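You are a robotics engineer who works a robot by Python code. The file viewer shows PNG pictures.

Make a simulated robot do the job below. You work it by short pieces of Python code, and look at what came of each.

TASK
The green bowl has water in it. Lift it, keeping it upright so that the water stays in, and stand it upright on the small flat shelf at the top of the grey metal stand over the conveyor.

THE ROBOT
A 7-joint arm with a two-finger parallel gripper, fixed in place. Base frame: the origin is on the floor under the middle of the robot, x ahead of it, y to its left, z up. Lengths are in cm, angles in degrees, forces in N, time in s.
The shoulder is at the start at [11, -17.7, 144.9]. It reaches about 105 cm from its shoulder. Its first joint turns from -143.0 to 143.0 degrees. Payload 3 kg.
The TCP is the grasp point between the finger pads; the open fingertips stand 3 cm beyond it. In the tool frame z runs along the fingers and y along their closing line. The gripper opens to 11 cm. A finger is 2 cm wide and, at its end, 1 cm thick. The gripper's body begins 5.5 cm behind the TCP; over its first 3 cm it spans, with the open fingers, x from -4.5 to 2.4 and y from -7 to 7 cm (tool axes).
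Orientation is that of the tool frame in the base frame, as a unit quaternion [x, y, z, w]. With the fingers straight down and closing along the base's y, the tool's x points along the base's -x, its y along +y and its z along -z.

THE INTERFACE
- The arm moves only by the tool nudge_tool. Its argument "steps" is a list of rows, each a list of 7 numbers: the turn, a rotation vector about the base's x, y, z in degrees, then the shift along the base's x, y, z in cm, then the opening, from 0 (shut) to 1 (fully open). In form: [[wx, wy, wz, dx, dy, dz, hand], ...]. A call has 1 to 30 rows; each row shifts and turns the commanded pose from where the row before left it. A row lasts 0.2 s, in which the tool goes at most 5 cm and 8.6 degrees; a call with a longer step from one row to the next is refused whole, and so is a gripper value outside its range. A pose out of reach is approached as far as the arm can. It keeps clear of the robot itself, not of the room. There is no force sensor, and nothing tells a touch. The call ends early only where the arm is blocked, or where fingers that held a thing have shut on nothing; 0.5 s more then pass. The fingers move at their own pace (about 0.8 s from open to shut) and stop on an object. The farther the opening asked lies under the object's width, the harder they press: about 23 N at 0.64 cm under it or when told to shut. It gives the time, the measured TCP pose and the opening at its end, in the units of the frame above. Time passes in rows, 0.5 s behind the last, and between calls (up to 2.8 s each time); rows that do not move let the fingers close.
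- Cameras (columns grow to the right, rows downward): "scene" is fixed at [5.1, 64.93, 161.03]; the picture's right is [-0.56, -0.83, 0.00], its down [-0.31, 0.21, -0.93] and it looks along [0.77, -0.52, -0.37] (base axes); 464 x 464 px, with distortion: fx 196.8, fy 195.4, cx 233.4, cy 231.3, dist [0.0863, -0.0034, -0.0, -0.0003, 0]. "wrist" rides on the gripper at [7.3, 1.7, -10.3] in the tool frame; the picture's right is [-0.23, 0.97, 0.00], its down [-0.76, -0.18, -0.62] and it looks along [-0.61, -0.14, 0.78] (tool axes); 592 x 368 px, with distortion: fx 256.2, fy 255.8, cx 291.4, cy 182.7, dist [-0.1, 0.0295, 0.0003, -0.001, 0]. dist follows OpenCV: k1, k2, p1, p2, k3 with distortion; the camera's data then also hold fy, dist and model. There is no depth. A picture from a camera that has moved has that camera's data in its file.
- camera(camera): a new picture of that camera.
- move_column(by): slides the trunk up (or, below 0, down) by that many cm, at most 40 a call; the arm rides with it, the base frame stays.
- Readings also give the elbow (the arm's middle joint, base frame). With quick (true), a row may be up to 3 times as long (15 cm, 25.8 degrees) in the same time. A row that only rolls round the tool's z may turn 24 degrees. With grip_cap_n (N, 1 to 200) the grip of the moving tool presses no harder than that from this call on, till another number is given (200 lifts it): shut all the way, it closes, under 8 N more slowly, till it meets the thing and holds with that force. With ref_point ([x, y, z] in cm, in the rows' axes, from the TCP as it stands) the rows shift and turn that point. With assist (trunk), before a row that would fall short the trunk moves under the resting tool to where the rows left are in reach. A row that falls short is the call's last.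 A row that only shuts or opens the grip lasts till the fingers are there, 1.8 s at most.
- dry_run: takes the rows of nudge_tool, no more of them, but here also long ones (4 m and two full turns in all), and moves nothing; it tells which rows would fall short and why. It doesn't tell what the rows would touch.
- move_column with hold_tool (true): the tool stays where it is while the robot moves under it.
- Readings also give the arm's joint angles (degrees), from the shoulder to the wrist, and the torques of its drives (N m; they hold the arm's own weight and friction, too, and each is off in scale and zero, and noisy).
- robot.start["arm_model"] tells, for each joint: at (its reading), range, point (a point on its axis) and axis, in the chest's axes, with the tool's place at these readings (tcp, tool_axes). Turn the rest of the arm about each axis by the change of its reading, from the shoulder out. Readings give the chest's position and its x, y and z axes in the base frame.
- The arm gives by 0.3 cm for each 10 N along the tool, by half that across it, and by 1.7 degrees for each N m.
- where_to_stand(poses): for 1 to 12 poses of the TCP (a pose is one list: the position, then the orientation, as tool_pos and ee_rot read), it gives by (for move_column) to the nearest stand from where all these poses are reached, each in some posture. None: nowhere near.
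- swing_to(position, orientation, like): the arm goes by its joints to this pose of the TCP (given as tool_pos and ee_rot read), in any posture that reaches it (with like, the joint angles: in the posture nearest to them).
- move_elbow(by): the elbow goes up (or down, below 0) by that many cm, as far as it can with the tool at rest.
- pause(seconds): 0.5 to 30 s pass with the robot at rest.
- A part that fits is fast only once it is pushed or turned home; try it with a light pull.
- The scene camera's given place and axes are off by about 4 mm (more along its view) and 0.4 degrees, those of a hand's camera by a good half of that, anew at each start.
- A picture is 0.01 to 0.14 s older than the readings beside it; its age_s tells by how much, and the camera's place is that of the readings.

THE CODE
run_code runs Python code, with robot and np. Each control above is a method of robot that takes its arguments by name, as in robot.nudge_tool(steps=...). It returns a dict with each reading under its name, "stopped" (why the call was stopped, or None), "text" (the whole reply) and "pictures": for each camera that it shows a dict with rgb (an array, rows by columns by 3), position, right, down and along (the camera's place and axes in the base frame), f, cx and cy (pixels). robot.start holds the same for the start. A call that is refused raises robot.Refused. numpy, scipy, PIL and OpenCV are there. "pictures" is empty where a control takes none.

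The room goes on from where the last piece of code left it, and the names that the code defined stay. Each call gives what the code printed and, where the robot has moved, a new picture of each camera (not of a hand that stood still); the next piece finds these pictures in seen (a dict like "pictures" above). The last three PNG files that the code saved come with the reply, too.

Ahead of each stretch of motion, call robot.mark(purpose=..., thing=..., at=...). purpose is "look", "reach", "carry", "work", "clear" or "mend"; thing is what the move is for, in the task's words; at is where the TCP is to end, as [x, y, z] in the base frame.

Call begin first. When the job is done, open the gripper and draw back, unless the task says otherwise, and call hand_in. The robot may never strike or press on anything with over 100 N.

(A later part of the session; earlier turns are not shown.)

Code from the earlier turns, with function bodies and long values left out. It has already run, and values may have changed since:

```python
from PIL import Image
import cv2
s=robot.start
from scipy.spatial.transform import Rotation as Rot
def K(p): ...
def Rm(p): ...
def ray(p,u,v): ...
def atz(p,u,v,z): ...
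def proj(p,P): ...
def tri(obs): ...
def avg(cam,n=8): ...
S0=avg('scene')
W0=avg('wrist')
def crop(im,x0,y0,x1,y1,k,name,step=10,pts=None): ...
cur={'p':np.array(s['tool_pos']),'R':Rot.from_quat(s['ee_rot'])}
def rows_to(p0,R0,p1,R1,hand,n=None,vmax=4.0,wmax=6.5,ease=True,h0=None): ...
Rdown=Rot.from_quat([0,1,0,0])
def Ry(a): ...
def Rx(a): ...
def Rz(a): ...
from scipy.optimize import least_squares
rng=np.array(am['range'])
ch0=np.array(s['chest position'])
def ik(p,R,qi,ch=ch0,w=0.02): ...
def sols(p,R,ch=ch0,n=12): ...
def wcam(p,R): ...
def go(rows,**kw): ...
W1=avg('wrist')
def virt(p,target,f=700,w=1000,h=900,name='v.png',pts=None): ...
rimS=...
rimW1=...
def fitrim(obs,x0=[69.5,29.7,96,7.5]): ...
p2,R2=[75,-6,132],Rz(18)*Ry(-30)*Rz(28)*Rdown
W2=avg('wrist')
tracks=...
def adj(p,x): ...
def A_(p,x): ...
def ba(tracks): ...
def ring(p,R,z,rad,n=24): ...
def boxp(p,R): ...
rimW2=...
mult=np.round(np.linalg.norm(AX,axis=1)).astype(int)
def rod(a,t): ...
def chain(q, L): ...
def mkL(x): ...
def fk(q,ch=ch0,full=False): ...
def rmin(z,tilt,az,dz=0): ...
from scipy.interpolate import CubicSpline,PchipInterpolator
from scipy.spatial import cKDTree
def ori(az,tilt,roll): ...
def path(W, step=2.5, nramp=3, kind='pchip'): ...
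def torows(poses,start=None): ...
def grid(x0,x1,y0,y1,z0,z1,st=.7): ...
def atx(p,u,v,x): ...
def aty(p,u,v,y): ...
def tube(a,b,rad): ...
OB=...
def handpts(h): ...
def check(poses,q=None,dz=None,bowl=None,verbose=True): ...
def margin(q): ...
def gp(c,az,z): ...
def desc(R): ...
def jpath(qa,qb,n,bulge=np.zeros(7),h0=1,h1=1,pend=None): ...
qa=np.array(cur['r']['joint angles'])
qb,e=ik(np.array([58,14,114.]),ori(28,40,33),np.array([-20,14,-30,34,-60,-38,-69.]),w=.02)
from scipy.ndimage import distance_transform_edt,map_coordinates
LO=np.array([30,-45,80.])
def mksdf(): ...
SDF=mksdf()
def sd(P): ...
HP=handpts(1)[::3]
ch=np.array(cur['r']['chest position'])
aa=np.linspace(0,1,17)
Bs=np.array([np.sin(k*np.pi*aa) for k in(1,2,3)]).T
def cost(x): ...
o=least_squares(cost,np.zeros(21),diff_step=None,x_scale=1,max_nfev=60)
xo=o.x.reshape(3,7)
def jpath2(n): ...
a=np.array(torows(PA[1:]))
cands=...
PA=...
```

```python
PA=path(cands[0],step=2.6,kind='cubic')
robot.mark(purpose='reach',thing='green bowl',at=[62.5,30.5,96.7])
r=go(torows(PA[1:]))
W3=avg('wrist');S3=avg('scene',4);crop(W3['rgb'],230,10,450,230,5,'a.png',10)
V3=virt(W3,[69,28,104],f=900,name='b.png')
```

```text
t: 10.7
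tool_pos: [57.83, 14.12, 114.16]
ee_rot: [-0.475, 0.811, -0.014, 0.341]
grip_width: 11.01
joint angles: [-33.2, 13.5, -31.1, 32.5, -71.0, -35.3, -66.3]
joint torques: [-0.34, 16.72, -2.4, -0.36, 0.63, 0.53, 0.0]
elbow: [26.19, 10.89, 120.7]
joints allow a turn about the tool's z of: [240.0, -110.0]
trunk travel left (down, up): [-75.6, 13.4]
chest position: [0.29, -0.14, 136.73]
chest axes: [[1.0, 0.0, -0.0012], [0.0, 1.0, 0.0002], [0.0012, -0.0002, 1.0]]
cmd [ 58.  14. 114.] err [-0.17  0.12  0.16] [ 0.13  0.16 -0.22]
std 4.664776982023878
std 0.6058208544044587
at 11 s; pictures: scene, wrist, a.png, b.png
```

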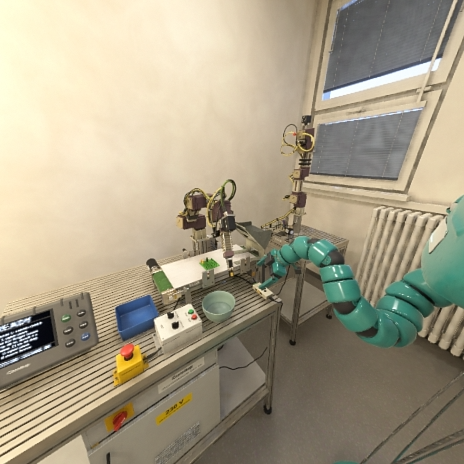

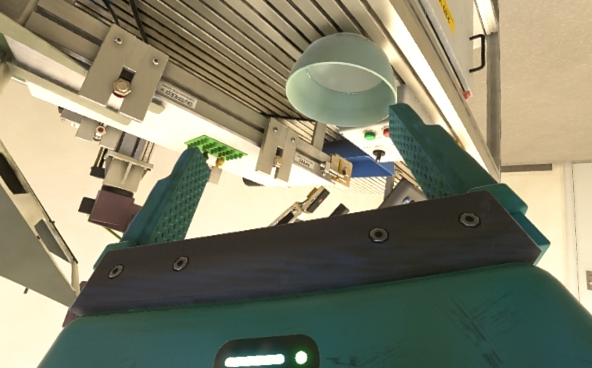

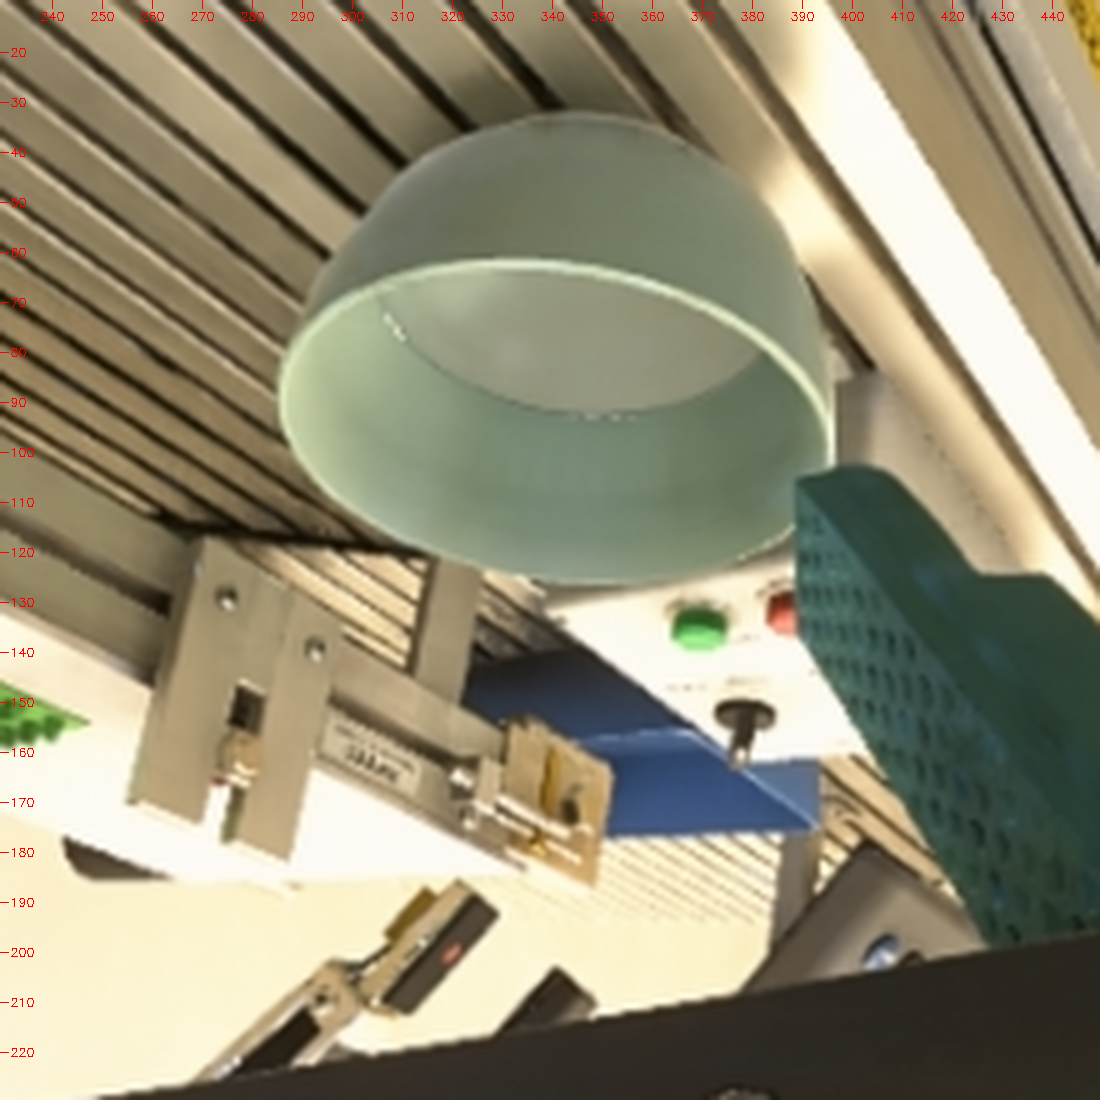

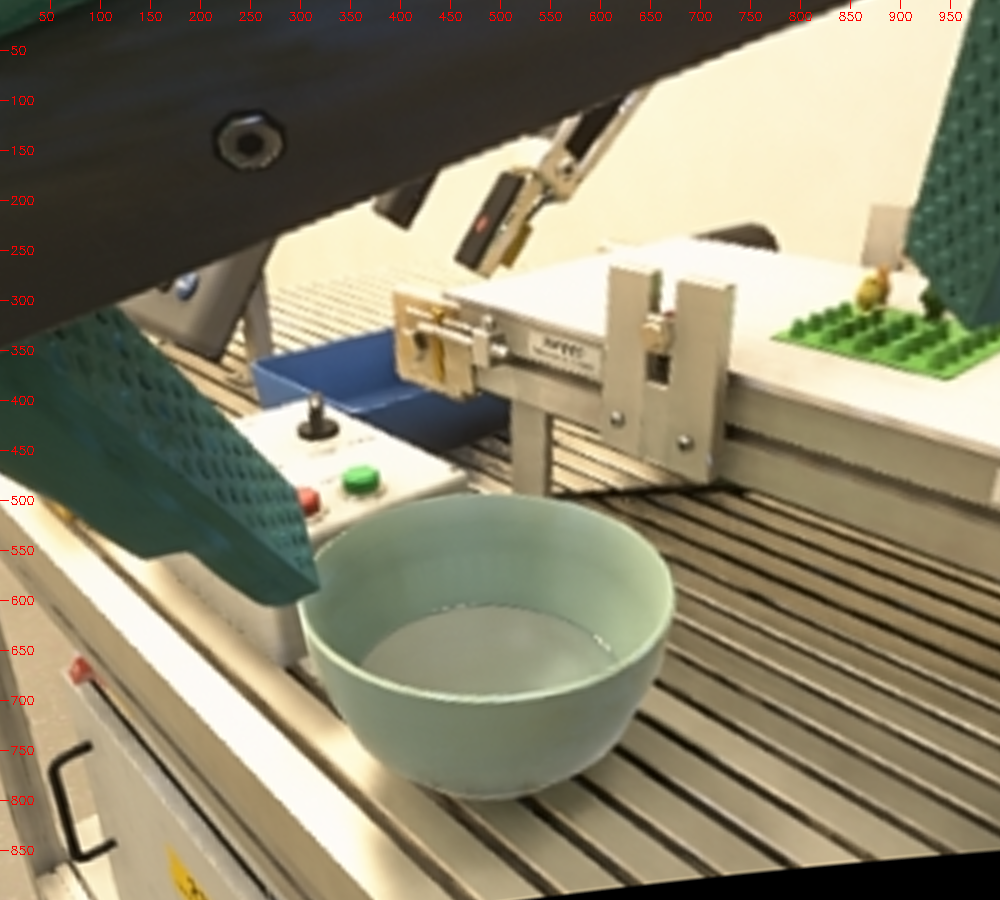

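```python
crop(W3['rgb'],260,170,360,230,10,'a.png',10)
crop(S0['rgb'],215,245,250,285,24,'b.png',5)
crop(W3['rgb'],70,10,210,130,7,'c.png',10)
tracks2=dict(tracks)
tracks2['I']=tracks['I']+[(W3,155.5,61.5)]
tracks2['green']=[(S0,190.5,310.5),(W2,538,82.3),(W3,369.3,136.7)]
tracks2['sbolt']=[(W2,570,94),(W3,294,209.3)]
tracks2['yel']=[(W2,579,80),(W3,312,192.5)]
tracks2['b2']=[(W2,460.3,82.5),(W3,274.7,129.3),(S0,212,282)]
tracks2['b3']=[(W2,471.5,93.3),(W3,292.7,139.3),(S0,204.7,284.7)]
for k in('I','green','sbolt','yel','b2','b3'):print(k,*tri(tracks2[k]))
cal=ba(tracks2);W2c=A_(W2,cal);S0c=A_(S0,cal);W3c=A_(W3,cal);W1c=A_(W1,cal)
for nm,uv in (('f1a',(322,185.5)),('f1b',(329,192)),('f2a',(341,203)),('f2b',(349,210))):
    print(nm,[(aty(W3c,*uv,y).round(1).tolist(),proj(S0c,aty(W3c,*uv,y))[0].round(1).tolist()) for y in(21,23,25,27,29)])
rimW3=[(230+x/5-.5,10+y/5-.5) for x,y in [(283,400),(297,350),(340,305),(410,275),(500,263),(600,272),(690,298),(770,345),(815,398),(831,445),(770,550),(700,574),(610,581),(510,570),(420,542),(345,500),(298,452)]]
for c in (np.zeros(12),cal):
    print(fitrim([(A_(S0,c),rimS),(A_(W1,c),rimW1),(A_(W2,c),rimW2),(A_(W3,c),rimW3)]),fitrim([(A_(W1,c),rimW1),(A_(W2,c),rimW2),(A_(W3,c),rimW3)]))
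```

```text
I [ 79.94626192   8.71074416 100.83224289] [array([ 1.7, -1.3]), array([-0.2, -0.7]), array([-0.7, -0.9]), array([ 0.4, -2.7])]
green [72.14758641 42.21326566 96.74845409] [array([-0.6, -0.9]), array([ 0.6, -2. ]), array([ 0.9, -0.3])]
sbolt [ 67.62223965  23.86442324 114.34540124] [array([-0.2, -0.1]), array([0.1, 0.2])]
yel [ 66.72033541  25.02007189 112.21967289] [array([-0.3, -0.2]), array([0.2, 0.3])]
b2 [ 79.67872055  27.41963307 100.95666193] [array([ 0.6, -1.7]), array([ 1.3, -1.3]), array([-0.4, -1.1])]
b3 [ 79.72490962  31.4181237  100.94549065] [array([ 0.6, -1.8]), array([ 1. , -0.8]), array([-0.4, -1. ])]
[ 0.19  0.4   0.07 -0.41  0.28 -0.04 -0.26 -0.2  -0.05  0.33 -0.42  0.11] 0.42818045467238974
A [ 94.35  -7.33 121.19] [[-0.2, 0.6], [0.2, -0.5]]
B [ 94.15   2.08 121.15] [[0.0, -0.1], [-0.0, 0.1]]
C [ 77.23  -5.95 120.72] [[-0.0, 0.0], [0.0, -0.0]]
D [ 77.21   0.72 120.68] [[0.0, -0.1], [-0.0, 0.1]]
E [ 77.25  -3.35 114.03] [[0.3, -0.4], [-0.2, 0.3]]
F [ 80.03  -5.65 105.48] [[0.0, -0.0], [-0.0, -0.0]]
G [ 77.91  -7.78 105.09] [[-0.3, -0.1], [0.2, -0.1], [-0.1, 0.1]]
H [ 94.31  -7.4  116.45] [[0.3, -0.0], [-0.1, 0.2]]
I [ 80.2    9.35 101.43] [[0.7, 0.1], [-0.4, 0.7], [0.1, -0.2], [0.0, -0.6]]
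J [ 92.14  -5.89 105.85] [[0.3, -0.9], [-0.3, 0.7]]
K [75.96  5.43 92.75] [[0.8, 0.1], [-0.2, 0.3]]
green [72.28 42.98 97.35] [[-0.3, 0.3], [-0.1, -0.8], [-0.2, 0.7]]
sbolt [ 67.6   24.41 114.78] [[0.0, 0.0], [-0.0, -0.0]]
yel [ 66.7   25.58 112.64] [[-0.1, -0.1], [0.0, 0.1]]
b2 [ 79.94  28.12 101.61] [[-0.2, -0.2], [0.2, 0.1], [0.1, -0.3]]
b3 [ 79.98  32.2  101.56] [[-0.2, -0.4], [0.1, 0.3], [-0.1, -0.1]]
f1a [([61.4, 21.0, 113.3], [246.6, 274.6]), ([63.2, 23.0, 112.7], [240.2, 275.4]), ([65.0, 25.0, 112.1], [234.0, 276.2]), ([66.8, 27.0, 111.4], [227.8, 276.9]), ([68.6, 29.0, 110.8], [221.7, 277.7])]
f1b [([60.6, 21.0, 113.8], [247.8, 274.5]), ([62.3, 23.0, 113.3], [241.5, 275.3]), ([64.0, 25.0, 112.7], [235.3, 276.0]), ([65.6, 27.0, 112.2], [229.2, 276.8]), ([67.3, 29.0, 111.6], [223.2, 277.5])]
f2a [([59.3, 21.0, 114.6], [249.7, 274.3]), ([60.8, 23.0, 114.2], [243.6, 275.1]), ([62.3, 25.0, 113.7], [237.6, 275.8]), ([63.8, 27.0, 113.3], [231.5, 276.6]), ([65.4, 29.0, 112.8], [225.6, 277.3])]
f2b [([58.5, 21.0, 115.1], [250.9, 274.3]), ([59.9, 23.0, 114.7], [244.9, 275.0]), ([61.3, 25.0, 114.3], [238.9, 275.7]), ([62.8, 27.0, 113.9], [233.0, 276.5]), ([64.2, 29.0, 113.5], [227.1, 277.2])]
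(array([69.72221808, 29.94797535, 97.05316832,  7.65398448]), np.float64(0.33720416122736496)) (array([70.01201606, 30.01641558, 97.05417373,  7.65418381]), np.float64(0.13062526668088226))
(array([69.93620504, 30.41581627, 97.67085554,  7.61907948]), np.float64(0.1464103696435593)) (array([69.97662687, 30.63277186, 97.51206655,  7.70323472]), np.float64(0.10408569144595645))
at 11 s; pictures: a.png, b.png, c.png
```

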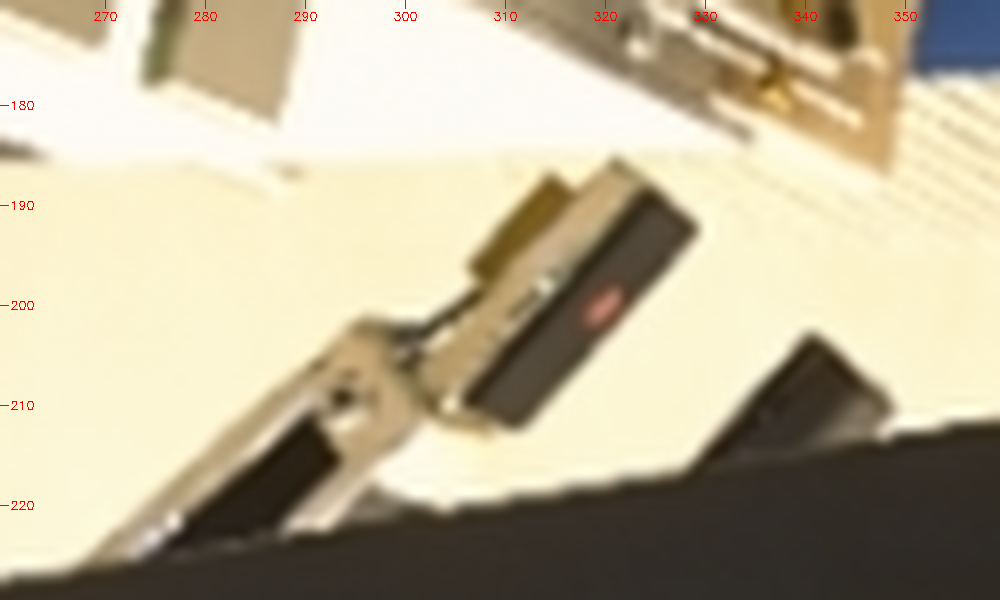

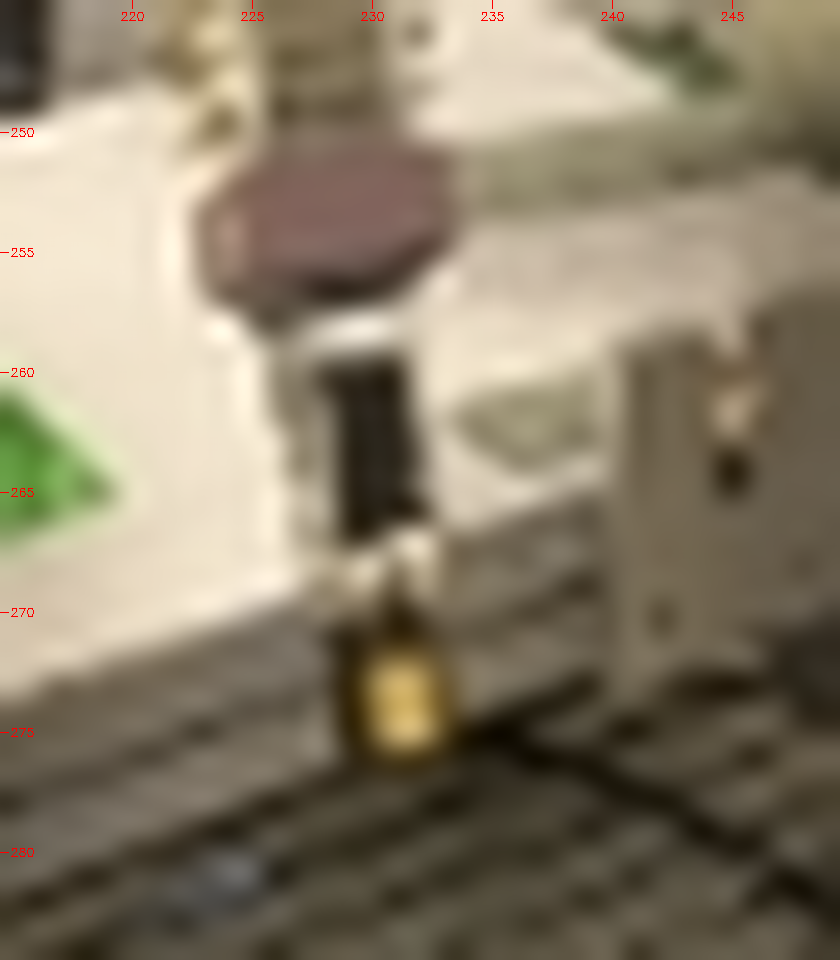

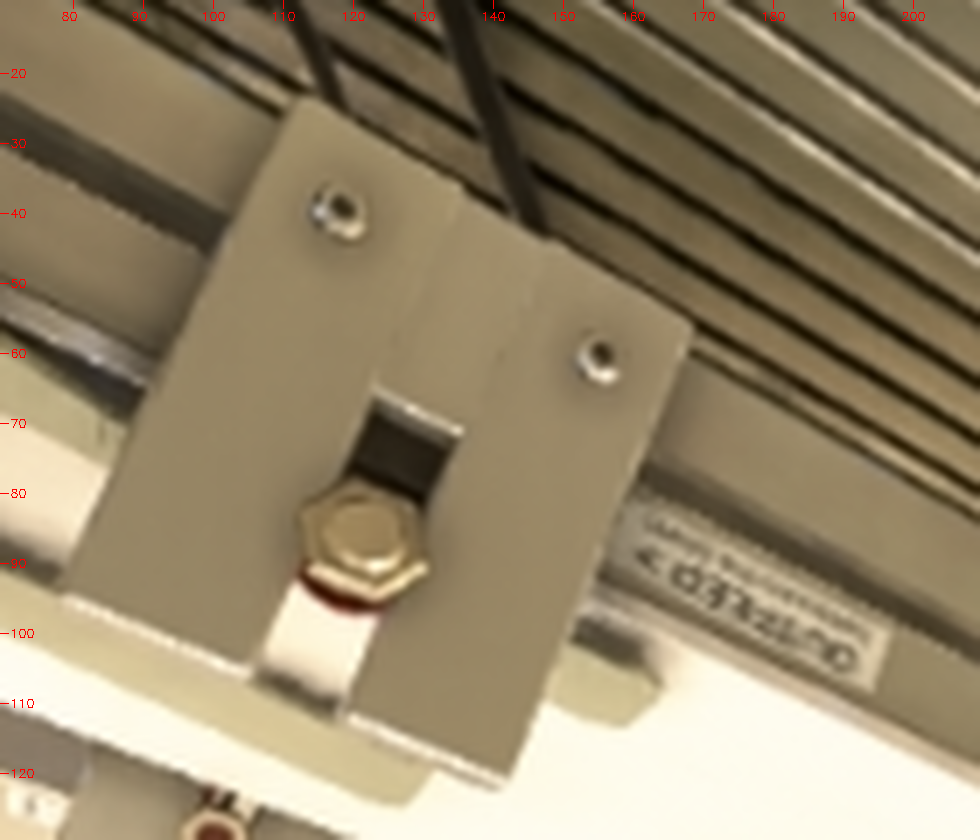

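```python
R3=Rot.from_quat(r['ee_rot']);p3=np.array(r['tool_pos'])
crop(S3['rgb'],245,240,300,300,16,'a.png',5,proj(S3,p3+np.array([[0,6,3],[0,-6,3]])@R3.as_matrix().T))
a=np.hstack([cv2.resize(W3['rgb'][135:185,175:225],None,fx=10,fy=10,interpolation=cv2.INTER_CUBIC),cv2.resize(W3['rgb'][95:145,375:425],None,fx=10,fy=10,interpolation=cv2.INTER_CUBIC)])
b=np.hstack([cv2.resize(W1['rgb'][135:185,175:225],None,fx=10,fy=10,interpolation=cv2.INTER_CUBIC),cv2.resize(W0['rgb'][95:145,375:425],None,fx=10,fy=10,interpolation=cv2.INTER_CUBIC)])
Image.fromarray(np.vstack([a,b])).save('b.png')
def top(p,z,x0,x1,y0,y1,k=10):
    X,Y=np.meshgrid(np.arange(x0,x1,1/k),np.arange(y1,y0,-1/k))
    P=np.c_[X.ravel(),Y.ravel(),np.full(X.size,z)];uv=proj(p,P);Q=(P-p['position'])@Rm(p);uv[Q[:,2]<.45*np.linalg.norm(Q,axis=1)]=-9
    uv=uv.reshape(X.shape+(2,)).astype(np.float32);return cv2.remap(p['rgb'],uv[...,0],uv[...,1],cv2.INTER_CUBIC)
Image.fromarray(np.vstack([top(W0,89.5,55,100,-5,7,20),top(W1,89.5,55,100,8,20,20),top(W2,89.5,55,100,20,32,20),top(W3,89.5,55,100,15,27,20)])).save('c.png')
```

```text
at 11 s; pictures: a.png, b.png, c.png
```

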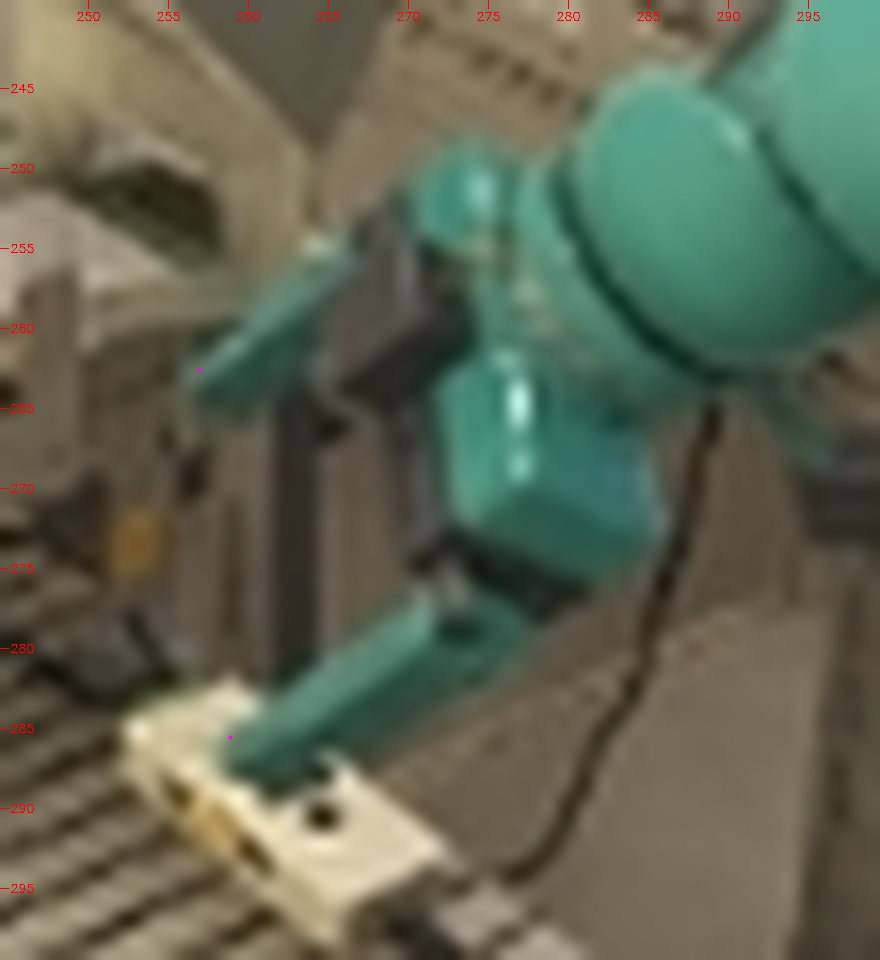

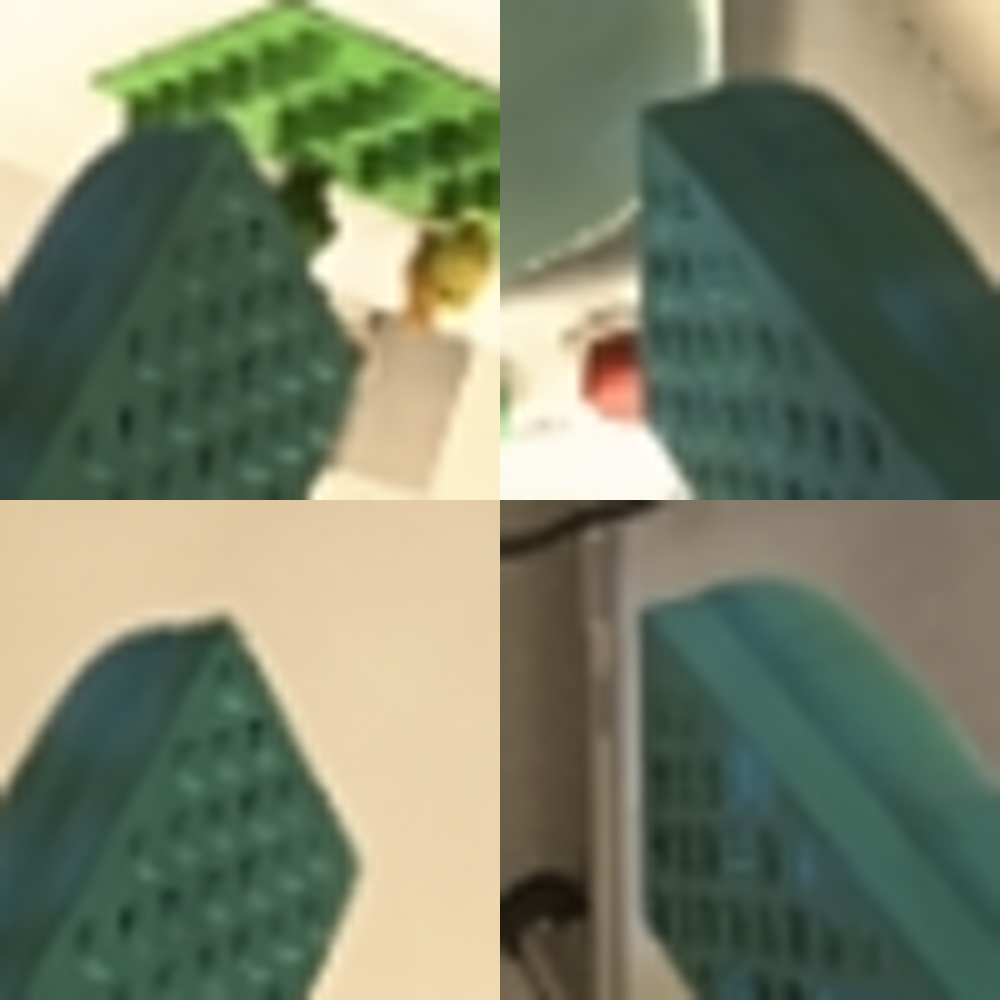

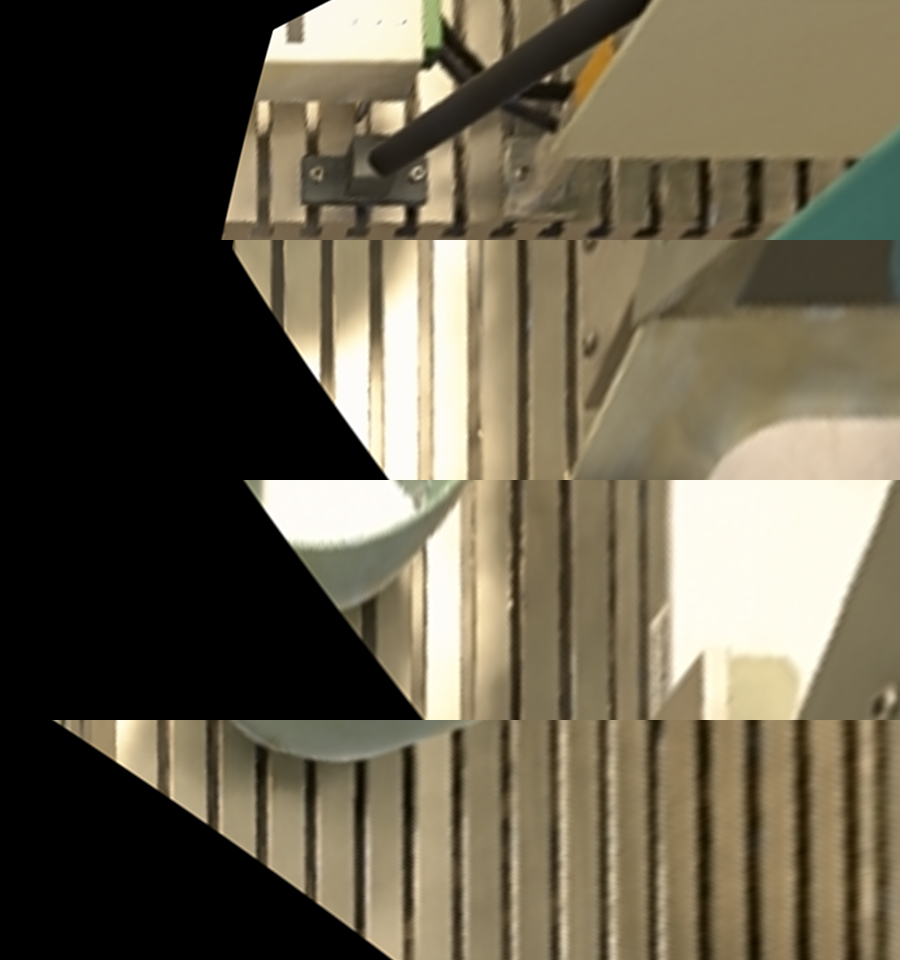

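```python
from scipy.ndimage import gaussian_filter1d
sl=[]
for p,y,L in ((W0,-2.2,[(257,0),(455,4),(603,7),(701,9),(799,11)]),(W1,19,[(271,0),(321,1),(370,2),(518,5),(567,6)]),(W2,25,[(363,2),(511,5),(559,6),(608,7)]),(W3,23.5,[(158,-2),(207,-1),(256,0),(354,2),(403,3),(452,4),(551,6),(698,9),(796,11)]),(W3,17.5,[(354,2),(403,3),(551,6),(698,9)])):
    g=top(p,89.5,55,100,y-.4,y+.4,20).astype(float).mean((0,2));d=gaussian_filter1d(g,1,order=1)
    for px,k in L:
        i=px-5+np.argmin(d[px-5:px+6]);sl.append((p,*proj(p,[55+i/20,y,89.5])[0],k))
tipsT=np.array([[1,-5.5,3],[-1,-5.5,3],[1,5.5,3],[-1,5.5,3]]);tipuv=np.array([[197.2,145.8],[210.5,171],[388.6,105.3],[388.6,137]])
handS=[(np.array(s['tool_pos'])+Rdown.apply([0,6,3]),313.7,236.2),(np.array(s['tool_pos'])+Rdown.apply([0,-6,3]),326.8,231.5),(p3+R3.apply([0,6,3]),260,287.8),(p3+R3.apply([0,-6,3]),258,264.5),(np.array([74.84,-5.9,132.18])+R2.apply([0,6,3]),268.8,225.8)]
ks=list(tracks2);X0=np.concatenate([tri(tracks2[k])[0] for k in ks])
def f(x):
    res=[x[:3]/.25,x[3:6]/.25,x[6:9]/.45,x[9:12]/.4]
    cs={id(p):A_(p,x) for p in(W0,W1,W2,W3,S0)}
    for i,k in enumerate(ks):
        for p,u,v in tracks2[k]:res.append((proj(cs[id(p)],x[16+3*i:19+3*i])[0]-[u,v])/.7)
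    for p,u,v,k in sl:
        P=atz(cs[id(p)],u,v,x[12]);res.append([(P[0]-x[13]-k*x[14]-x[15]*P[1])/.08])
    res.append((proj(cs[id(W3)],p3+R3.apply(tipsT))-tipuv).ravel()/.8)
    for P,u,v in handS:res.append((proj(cs[id(S0)],P)[0]-[u,v])/.8)
    return np.concatenate(res)
o=least_squares(f,np.r_[np.zeros(12),89,68,2.5,0,X0],loss='soft_l1');cal=o.x[:12]
print(o.x[:16].round(3),o.fun[12:].std());print(o.fun[-18:].round(1))
for i,k in enumerate(ks):print(k,o.x[16+3*i:19+3*i].round(2))
W2c=A_(W2,cal);S0c=A_(S0,cal);W3c=A_(W3,cal);W1c=A_(W1,cal)
fr=fitrim([(S0c,rimS),(W1c,rimW1),(W2c,rimW2),(W3c,rimW3)]);print(fr,fitrim([(W1c,rimW1),(W2c,rimW2),(W3c,rimW3)]),fitrim([(S0c,rimS),(W3c,rimW3)]))
```

```text
[-2.8500e-01 -3.1400e-01  2.9500e-01 -9.7700e-01  8.2600e-01  2.5000e-01
 -1.4400e-01 -3.6500e-01 -2.7800e-01  2.8600e-01 -3.8800e-01 -2.9000e-02
  8.8888e+01  6.8577e+01  2.5280e+00 -4.0000e-03] 0.861579906699902
[-0.6 -1.3  0.1  0.2 -0.2 -1.  -0.5 -0.7  0.4 -0.4  0.1 -0.   0.7 -0.4
  0.7 -0.1 -0.  -0.8]
A [ 94.49  -7.42 120.76]
B [ 94.11   1.89 120.9 ]
C [ 77.33  -6.22 120.34]
D [ 77.22   0.32 120.44]
E [ 77.36  -3.57 113.72]
F [ 80.04  -5.49 105.09]
G [ 77.87  -7.89 104.95]
H [ 93.61  -7.87 116.63]
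I [ 80.33   9.39 101.08]
J [ 92.33  -5.83 105.46]
K [76.    5.8  92.28]
green [72.19 42.79 97.35]
sbolt [ 67.63  24.05 114.48]
yel [ 66.72  25.2  112.38]
b2 [ 79.93  28.02 101.44]
b3 [ 79.93  32.07 101.44]
(array([69.85936615, 30.24258745, 97.63603265,  7.63149845]), np.float64(0.1662503580903097)) (array([69.94276983, 30.53055365, 97.43169873,  7.71636468]), np.float64(0.13758197463878236)) (array([69.80805011, 30.16645949, 97.62630621,  7.54391001]), np.float64(0.11405953127527427))
at 11 s; pictures: none, as the robot has not moved
```

```python
sil3=[(230+x/5-.5,10+y/5-.5) for x,y in [(278,392),(286,352),(305,303),(335,252),(368,210),(410,170),(460,139),(510,120),(570,110),(620,116),(670,133),(720,160),(760,195),(790,240),(813,290),(828,345),(835,400),(836,440)]]
sil3=np.array(sil3);tt=np.linspace(0,len(sil3)-1,200);S_=CubicSpline(np.arange(len(sil3)),sil3)(tt)
x=least_squares(lambda x:[np.linalg.norm(atz(W3c,u,v,97.55)[:2]-x[:2])-x[2] for u,v in rimW3],[70,30,7.6]);print(x.x,x.fun.std());c=x.x[:2]
for z in np.arange(97.5,88.4,-.5):
    d=np.array([np.linalg.norm(atz(W3c,u,v,z)[:2]-c) for u,v in S_]);print(z,d[:95].min().round(2),d[95:].min().round(2),((d[:95].min()+d[95:].min())/2).round(2))
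for nm,uv,y in (('f1a',(322,185.5),25.6),('f1b',(329,192),26.6),('f2a',(341,203),26.5),('f2b',(349,210),27.8)):print(nm,aty(W3c,*uv,y).round(1),proj(S0c,aty(W3c,*uv,y)).round(1))
```

```text
[69.83071521 30.26177802  7.60730586] 0.0913956548755635
97.5 7.72 7.59 7.65
97.0 7.73 7.54 7.63
96.5 7.71 7.48 7.59
96.0 7.64 7.41 7.53
95.5 7.55 7.32 7.44
95.0 7.43 7.22 7.33
94.5 7.3 7.1 7.2
94.0 7.14 6.95 7.04
93.5 6.95 6.78 6.86
93.0 6.74 6.57 6.66
92.5 6.51 6.34 6.43
92.0 6.22 6.1 6.16
91.5 5.89 5.8 5.84
91.0 5.5 5.37 5.43
90.5 5.05 4.91 4.98
90.0 4.58 4.44 4.51
89.5 4.1 3.95 4.02
89.0 3.61 3.47 3.54
88.5 3.14 2.97 3.06
f1a [ 66.   25.6 111.4] [[231.1 276.9]]
f1b [ 65.7  26.6 111.8] [[229.4 277.1]]
f2a [ 63.9  26.5 112.9] [[232.  276.9]]
f2b [ 63.7  27.8 113.3] [[229.6 277.3]]
at 11 s; pictures: none, as the robot has not moved
```

```python
BC=np.array([69.84,30.25])
prof=np.array([[97.55,7.68],[96.5,7.59],[95.5,7.44],[94.5,7.2],[93.5,6.86],[92.5,6.43],[91.5,5.84],[90.5,4.98],[89.5,4.0],[89,3.5]])
an=np.linspace(0,2*np.pi,120,endpoint=False)
bowlP=np.concatenate([np.c_[BC[0]+(np.interp(z,prof[::-1,0],prof[::-1,1])-t)*np.cos(an),BC[1]+(np.interp(z,prof[::-1,0],prof[::-1,1])-t)*np.sin(an),np.full(120,z)] for z in np.linspace(89,97.55,20) for t in(0,.33)])
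OB['small']=np.r_[tube([66,26,111.4],[71,23,119.5],1.1),tube([63.6,27.3,113],[66.3,26,120.5],1.1),tube([69,24.3,119],[76,21,131],4.2),grid(65,80,18,29,129,141,1),tube([76,22,138],[100,12,140],7)]
OB['table']=grid(57,105,-4,70,88,89,1);OB['bowl']=bowlP
TR={k:cKDTree(v) for k,v in OB.items()}
def handpts(h):
    o=5.5*h
    return np.r_[grid(-1,1,o,o+1.2,-5.5,3,.5),grid(-1,1,-o-1.2,-o,-5.5,3,.5),grid(-2.4,2.4,-6.6,6.6,-9.7,-5.5,1.),grid(-4.5,0,-3,3,-10,-5.5,1.2),grid(5.8,10,-.3,3.7,-12.5,-8.5,1),np.concatenate([ring([0,0,0],Rot.identity(),z,3.8) for z in(-11,-13,-15,-17,-19)])]
def check(poses,q=None,dz=None,bowl=None,skip=()):
    q=np.array(cur['r']['joint angles']) if q is None else q
    ch=np.array(cur['r']['chest position']) if dz is None else ch0+[0,0,dz]
    for p,R,h in poses:
        q,e=ik(p,R,q,ch,w=.005);al=fk(q,ch,True)[2]
        H=p+handpts(h)@R.as_matrix().T
        if bowl is not None:H=np.r_[H,p+bowl@R.as_matrix().T]
        cl={k:round(float(min(t.query(H)[0].min(),t.query(al[6:-3])[0].min()-5.5,t.query(al[-3:-1])[0].min()-4.2)),1) for k,t in TR.items() if k not in skip}
        print(p.round(1).tolist(),q.round().astype(int),'e%.1f'%e,{k:v for k,v in cl.items() if v<6})
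    return q
AZ=-7
def rim(d,z,az=AZ,c=None):return list((BC if c is None else np.array(c))-d*np.array([np.cos(np.radians(az)),np.sin(np.radians(az))]))+[z]
Wp=[[58,14,114,28,40,33,1],[54.5,24.5,106.5,8,33,62,.75],rim(12.3,100.8)+[AZ,27,88,.55],rim(9.2,98.8)+[AZ,20,90,.48],rim(7.29,96.2)+[AZ,13,90,.33]]
PB=path(Wp,step=1.9,nramp=4);qg=check(PB);print(len(PB),robot.dry_run(steps=torows(PB[1:]))['text'])
```

```text
[58.0, 14.0, 114.0] [-34  13 -28  33 -67 -36 -66] e0.0 {}
[57.8, 14.3, 113.8] [-35  13 -28  33 -67 -36 -65] e0.0 {}
[57.5, 14.9, 113.4] [-35  13 -28  32 -68 -36 -64] e0.0 {}
[57.0, 15.8, 112.8] [-37  13 -28  32 -68 -36 -63] e0.0 {}
[56.4, 16.9, 112.0] [-38  13 -27  31 -69 -35 -61] e0.0 {}
[55.8, 18.3, 111.0] [-39  13 -27  30 -70 -35 -59] e0.0 {}
[55.3, 19.6, 110.1] [-40  13 -27  29 -70 -35 -56] e0.0 {}
[55.0, 20.9, 109.1] [-40  13 -26  28 -70 -35 -54] e0.0 {}
[54.7, 22.2, 108.2] [-40  13 -26  27 -70 -35 -52] e0.0 {}
[54.5, 23.4, 107.3] [-39  13 -25  26 -69 -35 -50] e0.0 {}
[54.5, 24.6, 106.4] [-38  13 -25  25 -68 -35 -47] e0.0 {}
[54.6, 25.8, 105.6] [-38  14 -25  23 -67 -35 -45] e0.0 {'small': 5.7}
[54.8, 27.2, 104.8] [-37  15 -24  22 -65 -35 -43] e0.0 {'small': 5.2}
[55.2, 28.5, 104.1] [-35  16 -23  20 -62 -35 -40] e0.0 {'small': 5.1}
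[55.6, 29.7, 103.3] [-34  17 -23  18 -59 -35 -37] e0.0 {'small': 5.3, 'bowl': 5.3}
[56.2, 30.8, 102.5] [-33  18 -22  16 -55 -35 -35] e0.0 {'small': 5.4, 'bowl': 4.3}
[56.9, 31.5, 101.7] [-32  19 -22  15 -52 -35 -33] e0.0 {'small': 5.1, 'bowl': 3.3}
[57.6, 31.7, 100.9] [-30  20 -21  13 -48 -34 -32] e0.0 {'small': 4.7, 'bowl': 2.1}
[58.9, 31.6, 99.9] [-25  21 -22  11 -42 -33 -31] e0.0 {'small': 3.6, 'bowl': 0.8}
[60.6, 31.4, 98.9] [-18  25 -23   6 -31 -31 -25] e0.0 {'small': 3.0, 'table': 5.7, 'bowl': 1.2}
[61.5, 31.3, 97.9] [-19  27 -21   3 -22 -29 -23] e0.0 {'small': 3.5, 'table': 5.0, 'bowl': 1.5}
[62.1, 31.2, 97.1] [-24  27 -17   2 -18 -28 -25] e0.0 {'small': 2.9, 'table': 4.3, 'bowl': 1.5}
[62.5, 31.2, 96.5] [-27  27 -14   2 -16 -28 -27] e0.0 {'small': 2.4, 'ctrl': 5.9, 'table': 3.8, 'bowl': 1.5}
[62.6, 31.1, 96.2] [-29  27 -12   2 -15 -28 -29] e0.0 {'small': 2.1, 'ctrl': 5.6, 'table': 3.6, 'bowl': 1.5}
24 every row is in reach
at 11 s; pictures: scene, wrist
```

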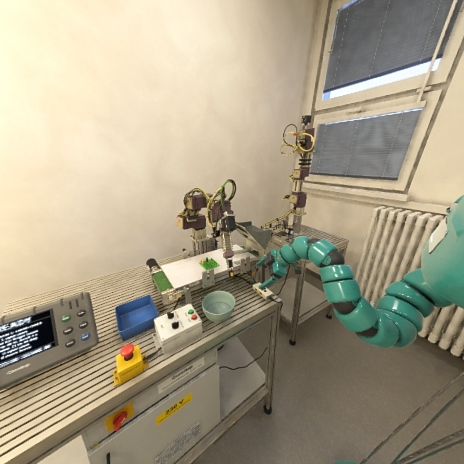

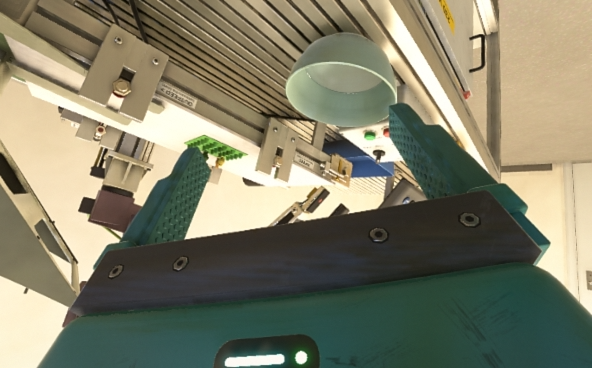

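```python
Wp=[[58,14,114,28,40,33,1],[54.8,24.5,106.5,8,33,62,.75],rim(11.4,101)+[AZ,27,90,.55]]
PB=path(Wp,step=2.3,nramp=3);print(robot.dry_run(steps=torows(PB[1:]))['text']);check(PB[-6:],q=np.array([-35,16,-23,20,-62,-35,-40.]))
robot.mark(purpose='reach',thing='green bowl',at=[62.6,31.1,96.2])
r=go(torows(PB[1:]))
W4=avg('wrist');S4=avg('scene',4);W4c=A_(W4,cal)
rimP=np.c_[BC[0]+7.6*np.cos(an),BC[1]+7.6*np.sin(an),np.full(120,97.55)][::2]
crop(W4['rgb'],0,0,592,368,2,'a.png',20,proj(W4c,rimP))
crop(S4['rgb'],185,235,285,335,10,'b.png',10)
```

```text
every row is in reach
[55.6, 28.1, 103.8] [-34  15 -23  20 -61 -35 -41] e0.0 {'small': 4.6, 'bowl': 5.9}
[56.2, 29.2, 103.0] [-33  16 -23  18 -58 -35 -39] e0.0 {'small': 4.8, 'bowl': 4.7}
[57.0, 30.2, 102.1] [-31  18 -22  16 -54 -35 -37] e0.0 {'small': 4.6, 'bowl': 3.6}
[57.7, 31.0, 101.6] [-30  19 -22  14 -50 -34 -36] e0.0 {'small': 4.2, 'bowl': 2.8}
[58.3, 31.4, 101.2] [-29  20 -21  13 -48 -34 -34] e0.0 {'small': 3.9, 'bowl': 2.4}
[58.5, 31.6, 101.0] [-28  20 -21  12 -47 -34 -34] e0.0 {'small': 3.8, 'bowl': 2.2}
t: 14.3
tool_pos: [58.32, 31.72, 101.18]
ee_rot: [-0.645, 0.728, -0.173, 0.154]
grip_width: 6.14
joint angles: [-24.8, 20.5, -23.8, 11.4, -47.6, -33.6, -31.5]
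joint torques: [-0.23, 18.74, -4.79, 3.19, -0.61, 0.26, 0.03]
elbow: [34.76, 15.87, 118.51]
joints allow a turn about the tool's z of: [210.0, -160.0]
trunk travel left (down, up): [-75.6, 13.4]
chest position: [0.25, 0.01, 136.72]
chest axes: [[1.0, 0.0, -0.0015], [0.0, 1.0, -0.0003], [0.0015, 0.0003, 1.0]]
cmd [ 58.52  31.64 101.  ] err [-0.2   0.08  0.18] [0.09 0.2  0.1 ]
std 6.126424778991024
std 0.6049507218609502
at 14 s; pictures: scene, wrist, a.png, b.png
```

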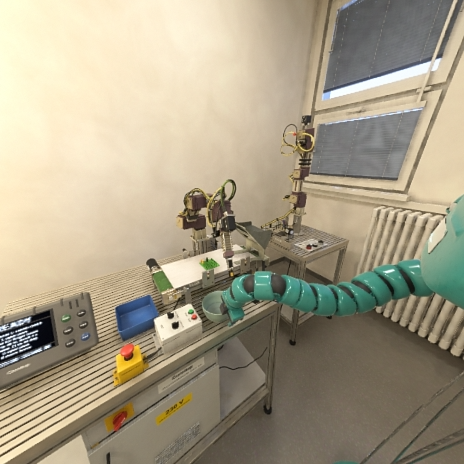

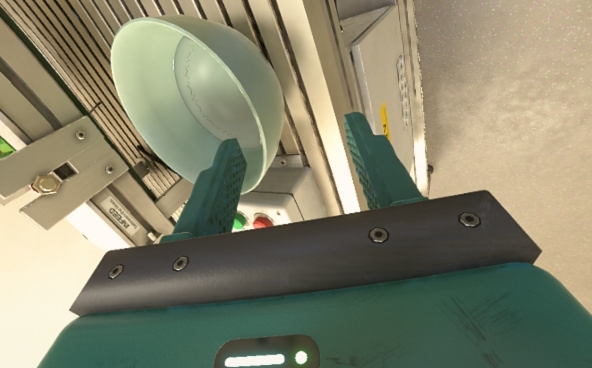

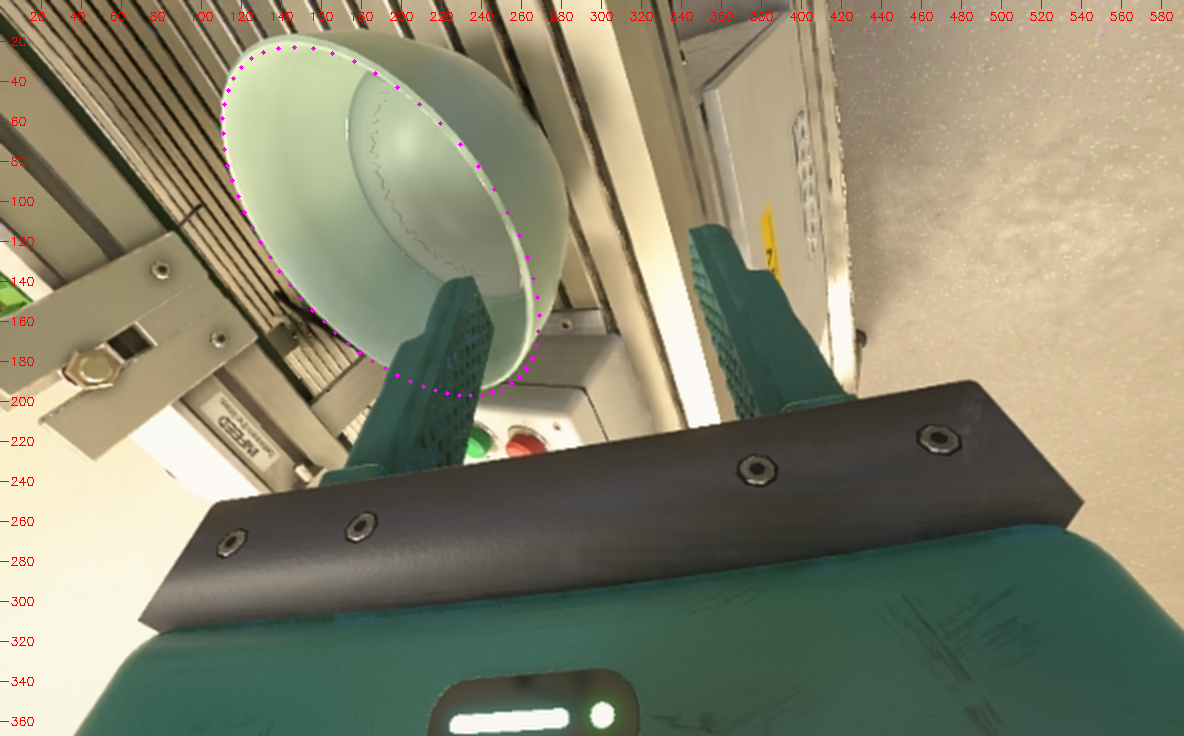

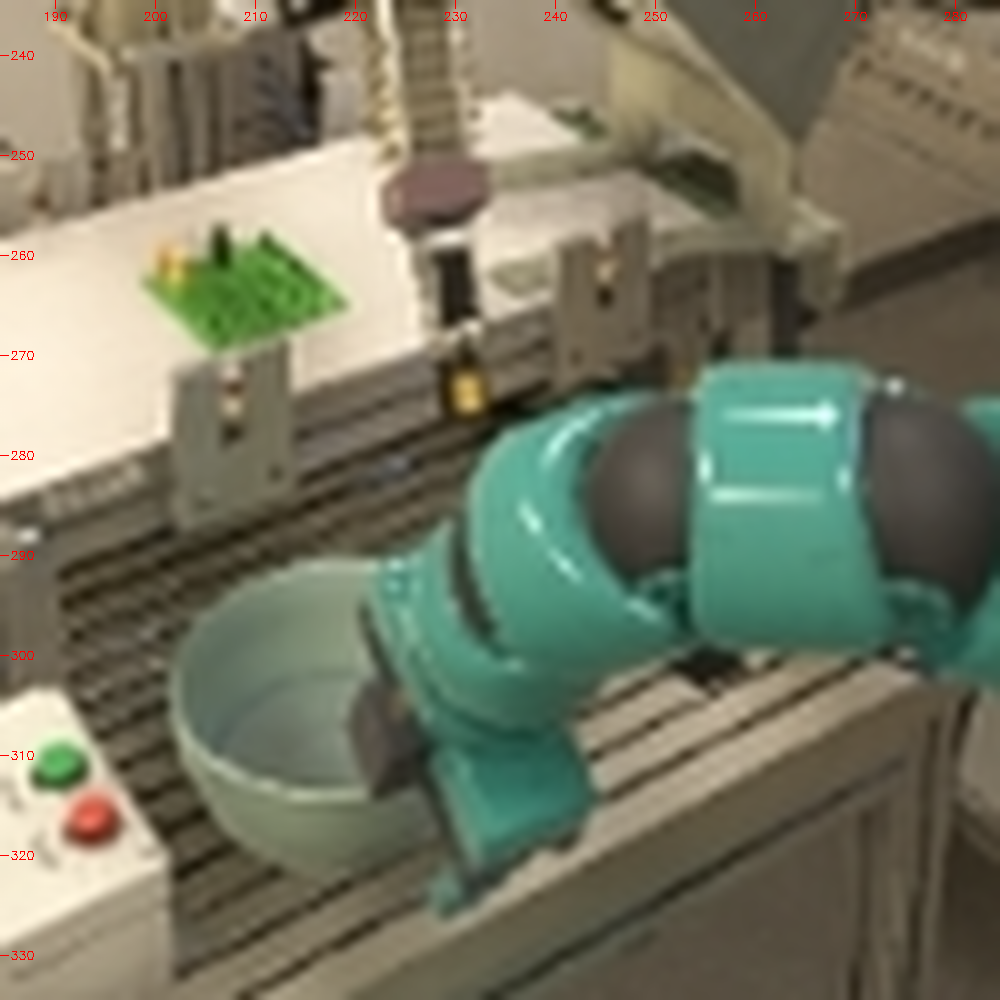

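```python
crop(W4['rgb'],95,5,305,205,5,'a.png',10)
print(proj(W4c,[[79.93,28.02,101.44],[79.93,32.07,101.44]]),proj(W4,[[79.68,27.42,100.96],[79.72,31.42,100.95]]))
```

```text
[[ 77.73020638 139.83222765]
 [108.39313524 174.43162353]] [[ 84.71417669 132.1668785 ]
 [113.46074902 166.69054916]]
at 14 s; pictures: a.png
```

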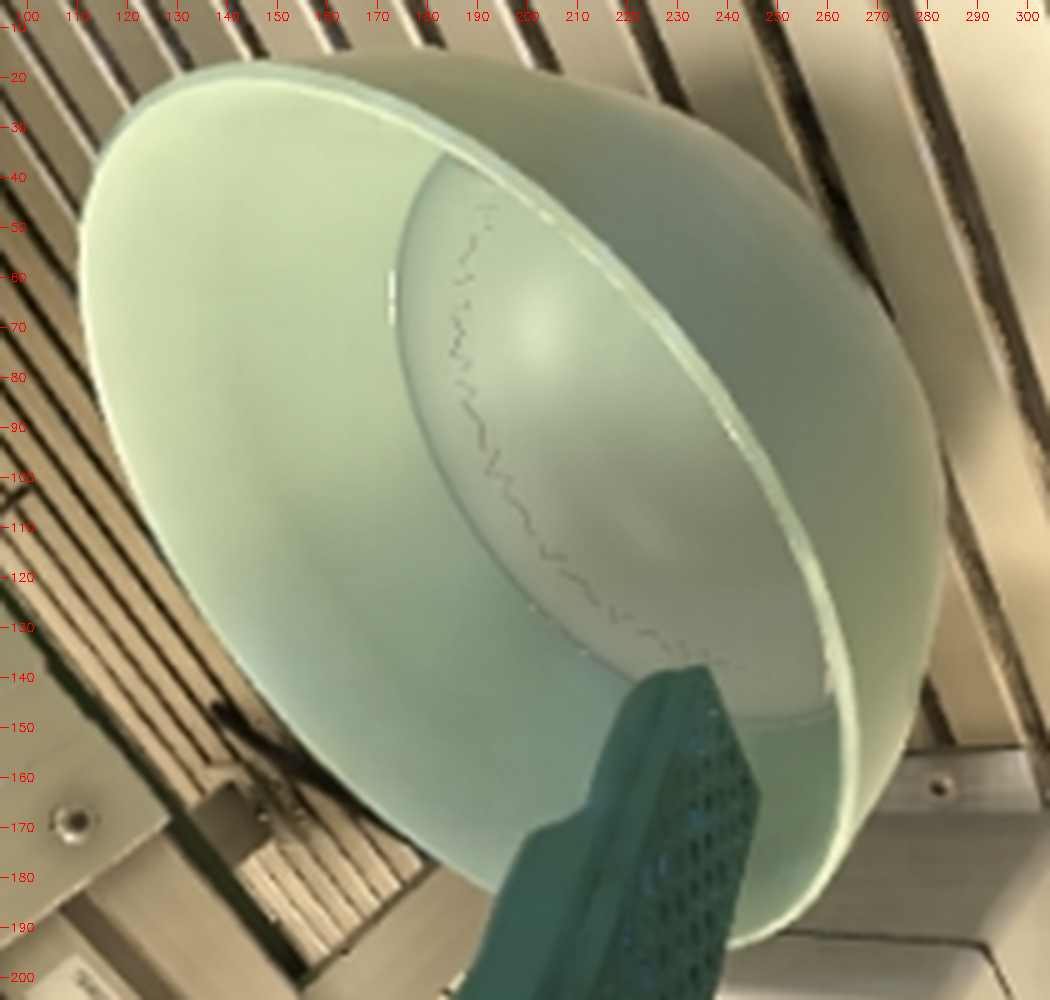

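```python
rimW4=[(95+x/5-.5,5+y/5-.5) for x,y in [(82,270),(92,190),(125,122),(185,82),(255,72),(330,86),(400,117),(470,160),(545,217),(615,283),(675,352),(732,430),(780,510),(818,590),(842,675),(850,760),(840,845),(805,910),(750,940),(480,880),(400,830),(310,748),(230,640),(160,535),(108,415),(88,340)]]
tracks3=dict(tracks2);tracks3['b2']=tracks2['b2']+[(W4,80.3,134.3)];tracks3['b3']=tracks2['b3']+[(W4,109.3,169)]
ks=list(tracks3);X0=np.concatenate([tri(tracks3[k])[0] for k in ks])
R4=Rot.from_quat(r['ee_rot']);p4=np.array(r['tool_pos'])
def f(x,wt):
    res=[x[:3]/.25,x[3:6]/.25,x[6:9]/.45,x[9:12]/.4]
    cs={id(p):A_(p,x) for p in(W0,W1,W2,W3,W4,S0)}
    for i,k in enumerate(ks):
        for p,u,v in tracks3[k]:res.append((proj(cs[id(p)],x[20+3*i:23+3*i])[0]-[u,v])/.7)
    for p,u,v,k in sl:
        P=atz(cs[id(p)],u,v,x[12]);res.append([(P[0]-x[13]-k*x[14]-x[15]*P[1])/.15])
    for p,L,sg in((S0,rimS,.3),(W1,rimW1,.25),(W2,rimW2,.25),(W3,rimW3,.15),(W4,rimW4,.08)):
        res.append([(np.linalg.norm(atz(cs[id(p)],u,v,x[18])[:2]-x[16:18])-x[19])/sg for u,v in L[::2]])
    res.append((proj(cs[id(W3)],p3+R3.apply(tipsT))-tipuv).ravel()/wt)
    for P,u,v in handS:res.append((proj(cs[id(S0)],P)[0]-[u,v])/.8)
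    return np.concatenate(res)
for wt in (30,1):
    o=least_squares(f,np.r_[np.zeros(12),89,68,2.5,0,69.8,30.2,97.5,7.6,X0],loss='soft_l1',args=(wt,),max_nfev=15)
    print(o.x[:20].round(2).tolist(),o.fun[12:].std(),o.fun[-18:].round(1))
    for i,k in enumerate(ks[:4]):print(k,o.x[20+3*i:23+3*i].round(2))
cal2=o.x[:12]
for c in(np.zeros(12),cal,cal2):print(fitrim([(A_(W3,c),rimW3),(A_(W4,c),rimW4)]))
```

```text
[0.22, 0.47, -0.04, -0.37, 0.34, -0.08, -0.18, -0.35, -0.58, 0.35, -0.4, -0.02, 89.18, 68.49, 2.53, -0.01, 69.77, 30.39, 97.79, 7.62] 0.6239148147840335 [-0.1 -0.4 -0.1 -0.3 -0.3 -0.3 -0.3 -0.3  0.2 -0.2 -0.   0.2  0.7 -0.4
  0.7 -0.  -0.1 -0.5]
A [ 94.22  -7.29 121.27]
B [ 94.02   2.11 121.23]
C [ 77.11  -5.93 120.81]
D [ 77.09   0.73 120.77]
[-0.11, -0.14, 0.3, -0.41, 0.26, 0.13, -0.16, -0.39, -0.12, 0.26, -0.33, -0.06, 88.75, 68.35, 2.51, 0.01, 70.12, 29.96, 97.42, 7.57] 0.9540539749799624 [-0.4 -1.5  0.2 -0.2 -0.6 -1.5 -0.5 -0.9  0.2 -0.4  0.   0.   0.5 -0.3
  0.5 -0.1 -0.2 -0.8]
A [ 94.57  -7.64 120.62]
B [ 94.37   1.77 120.61]
C [ 77.42  -6.25 120.19]
D [ 77.42   0.42 120.16]
(array([69.69529246, 29.54230605, 97.68817847,  7.45869786]), np.float64(0.2274185499118349))
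(array([69.69303184, 30.02244038, 97.65598026,  7.43239459]), np.float64(0.16163532401427982))
(array([69.86351907, 29.8610776 , 97.56497523,  7.46931783]), np.float64(0.10287445914697932))
at 14 s; pictures: none, as the robot has not moved
```

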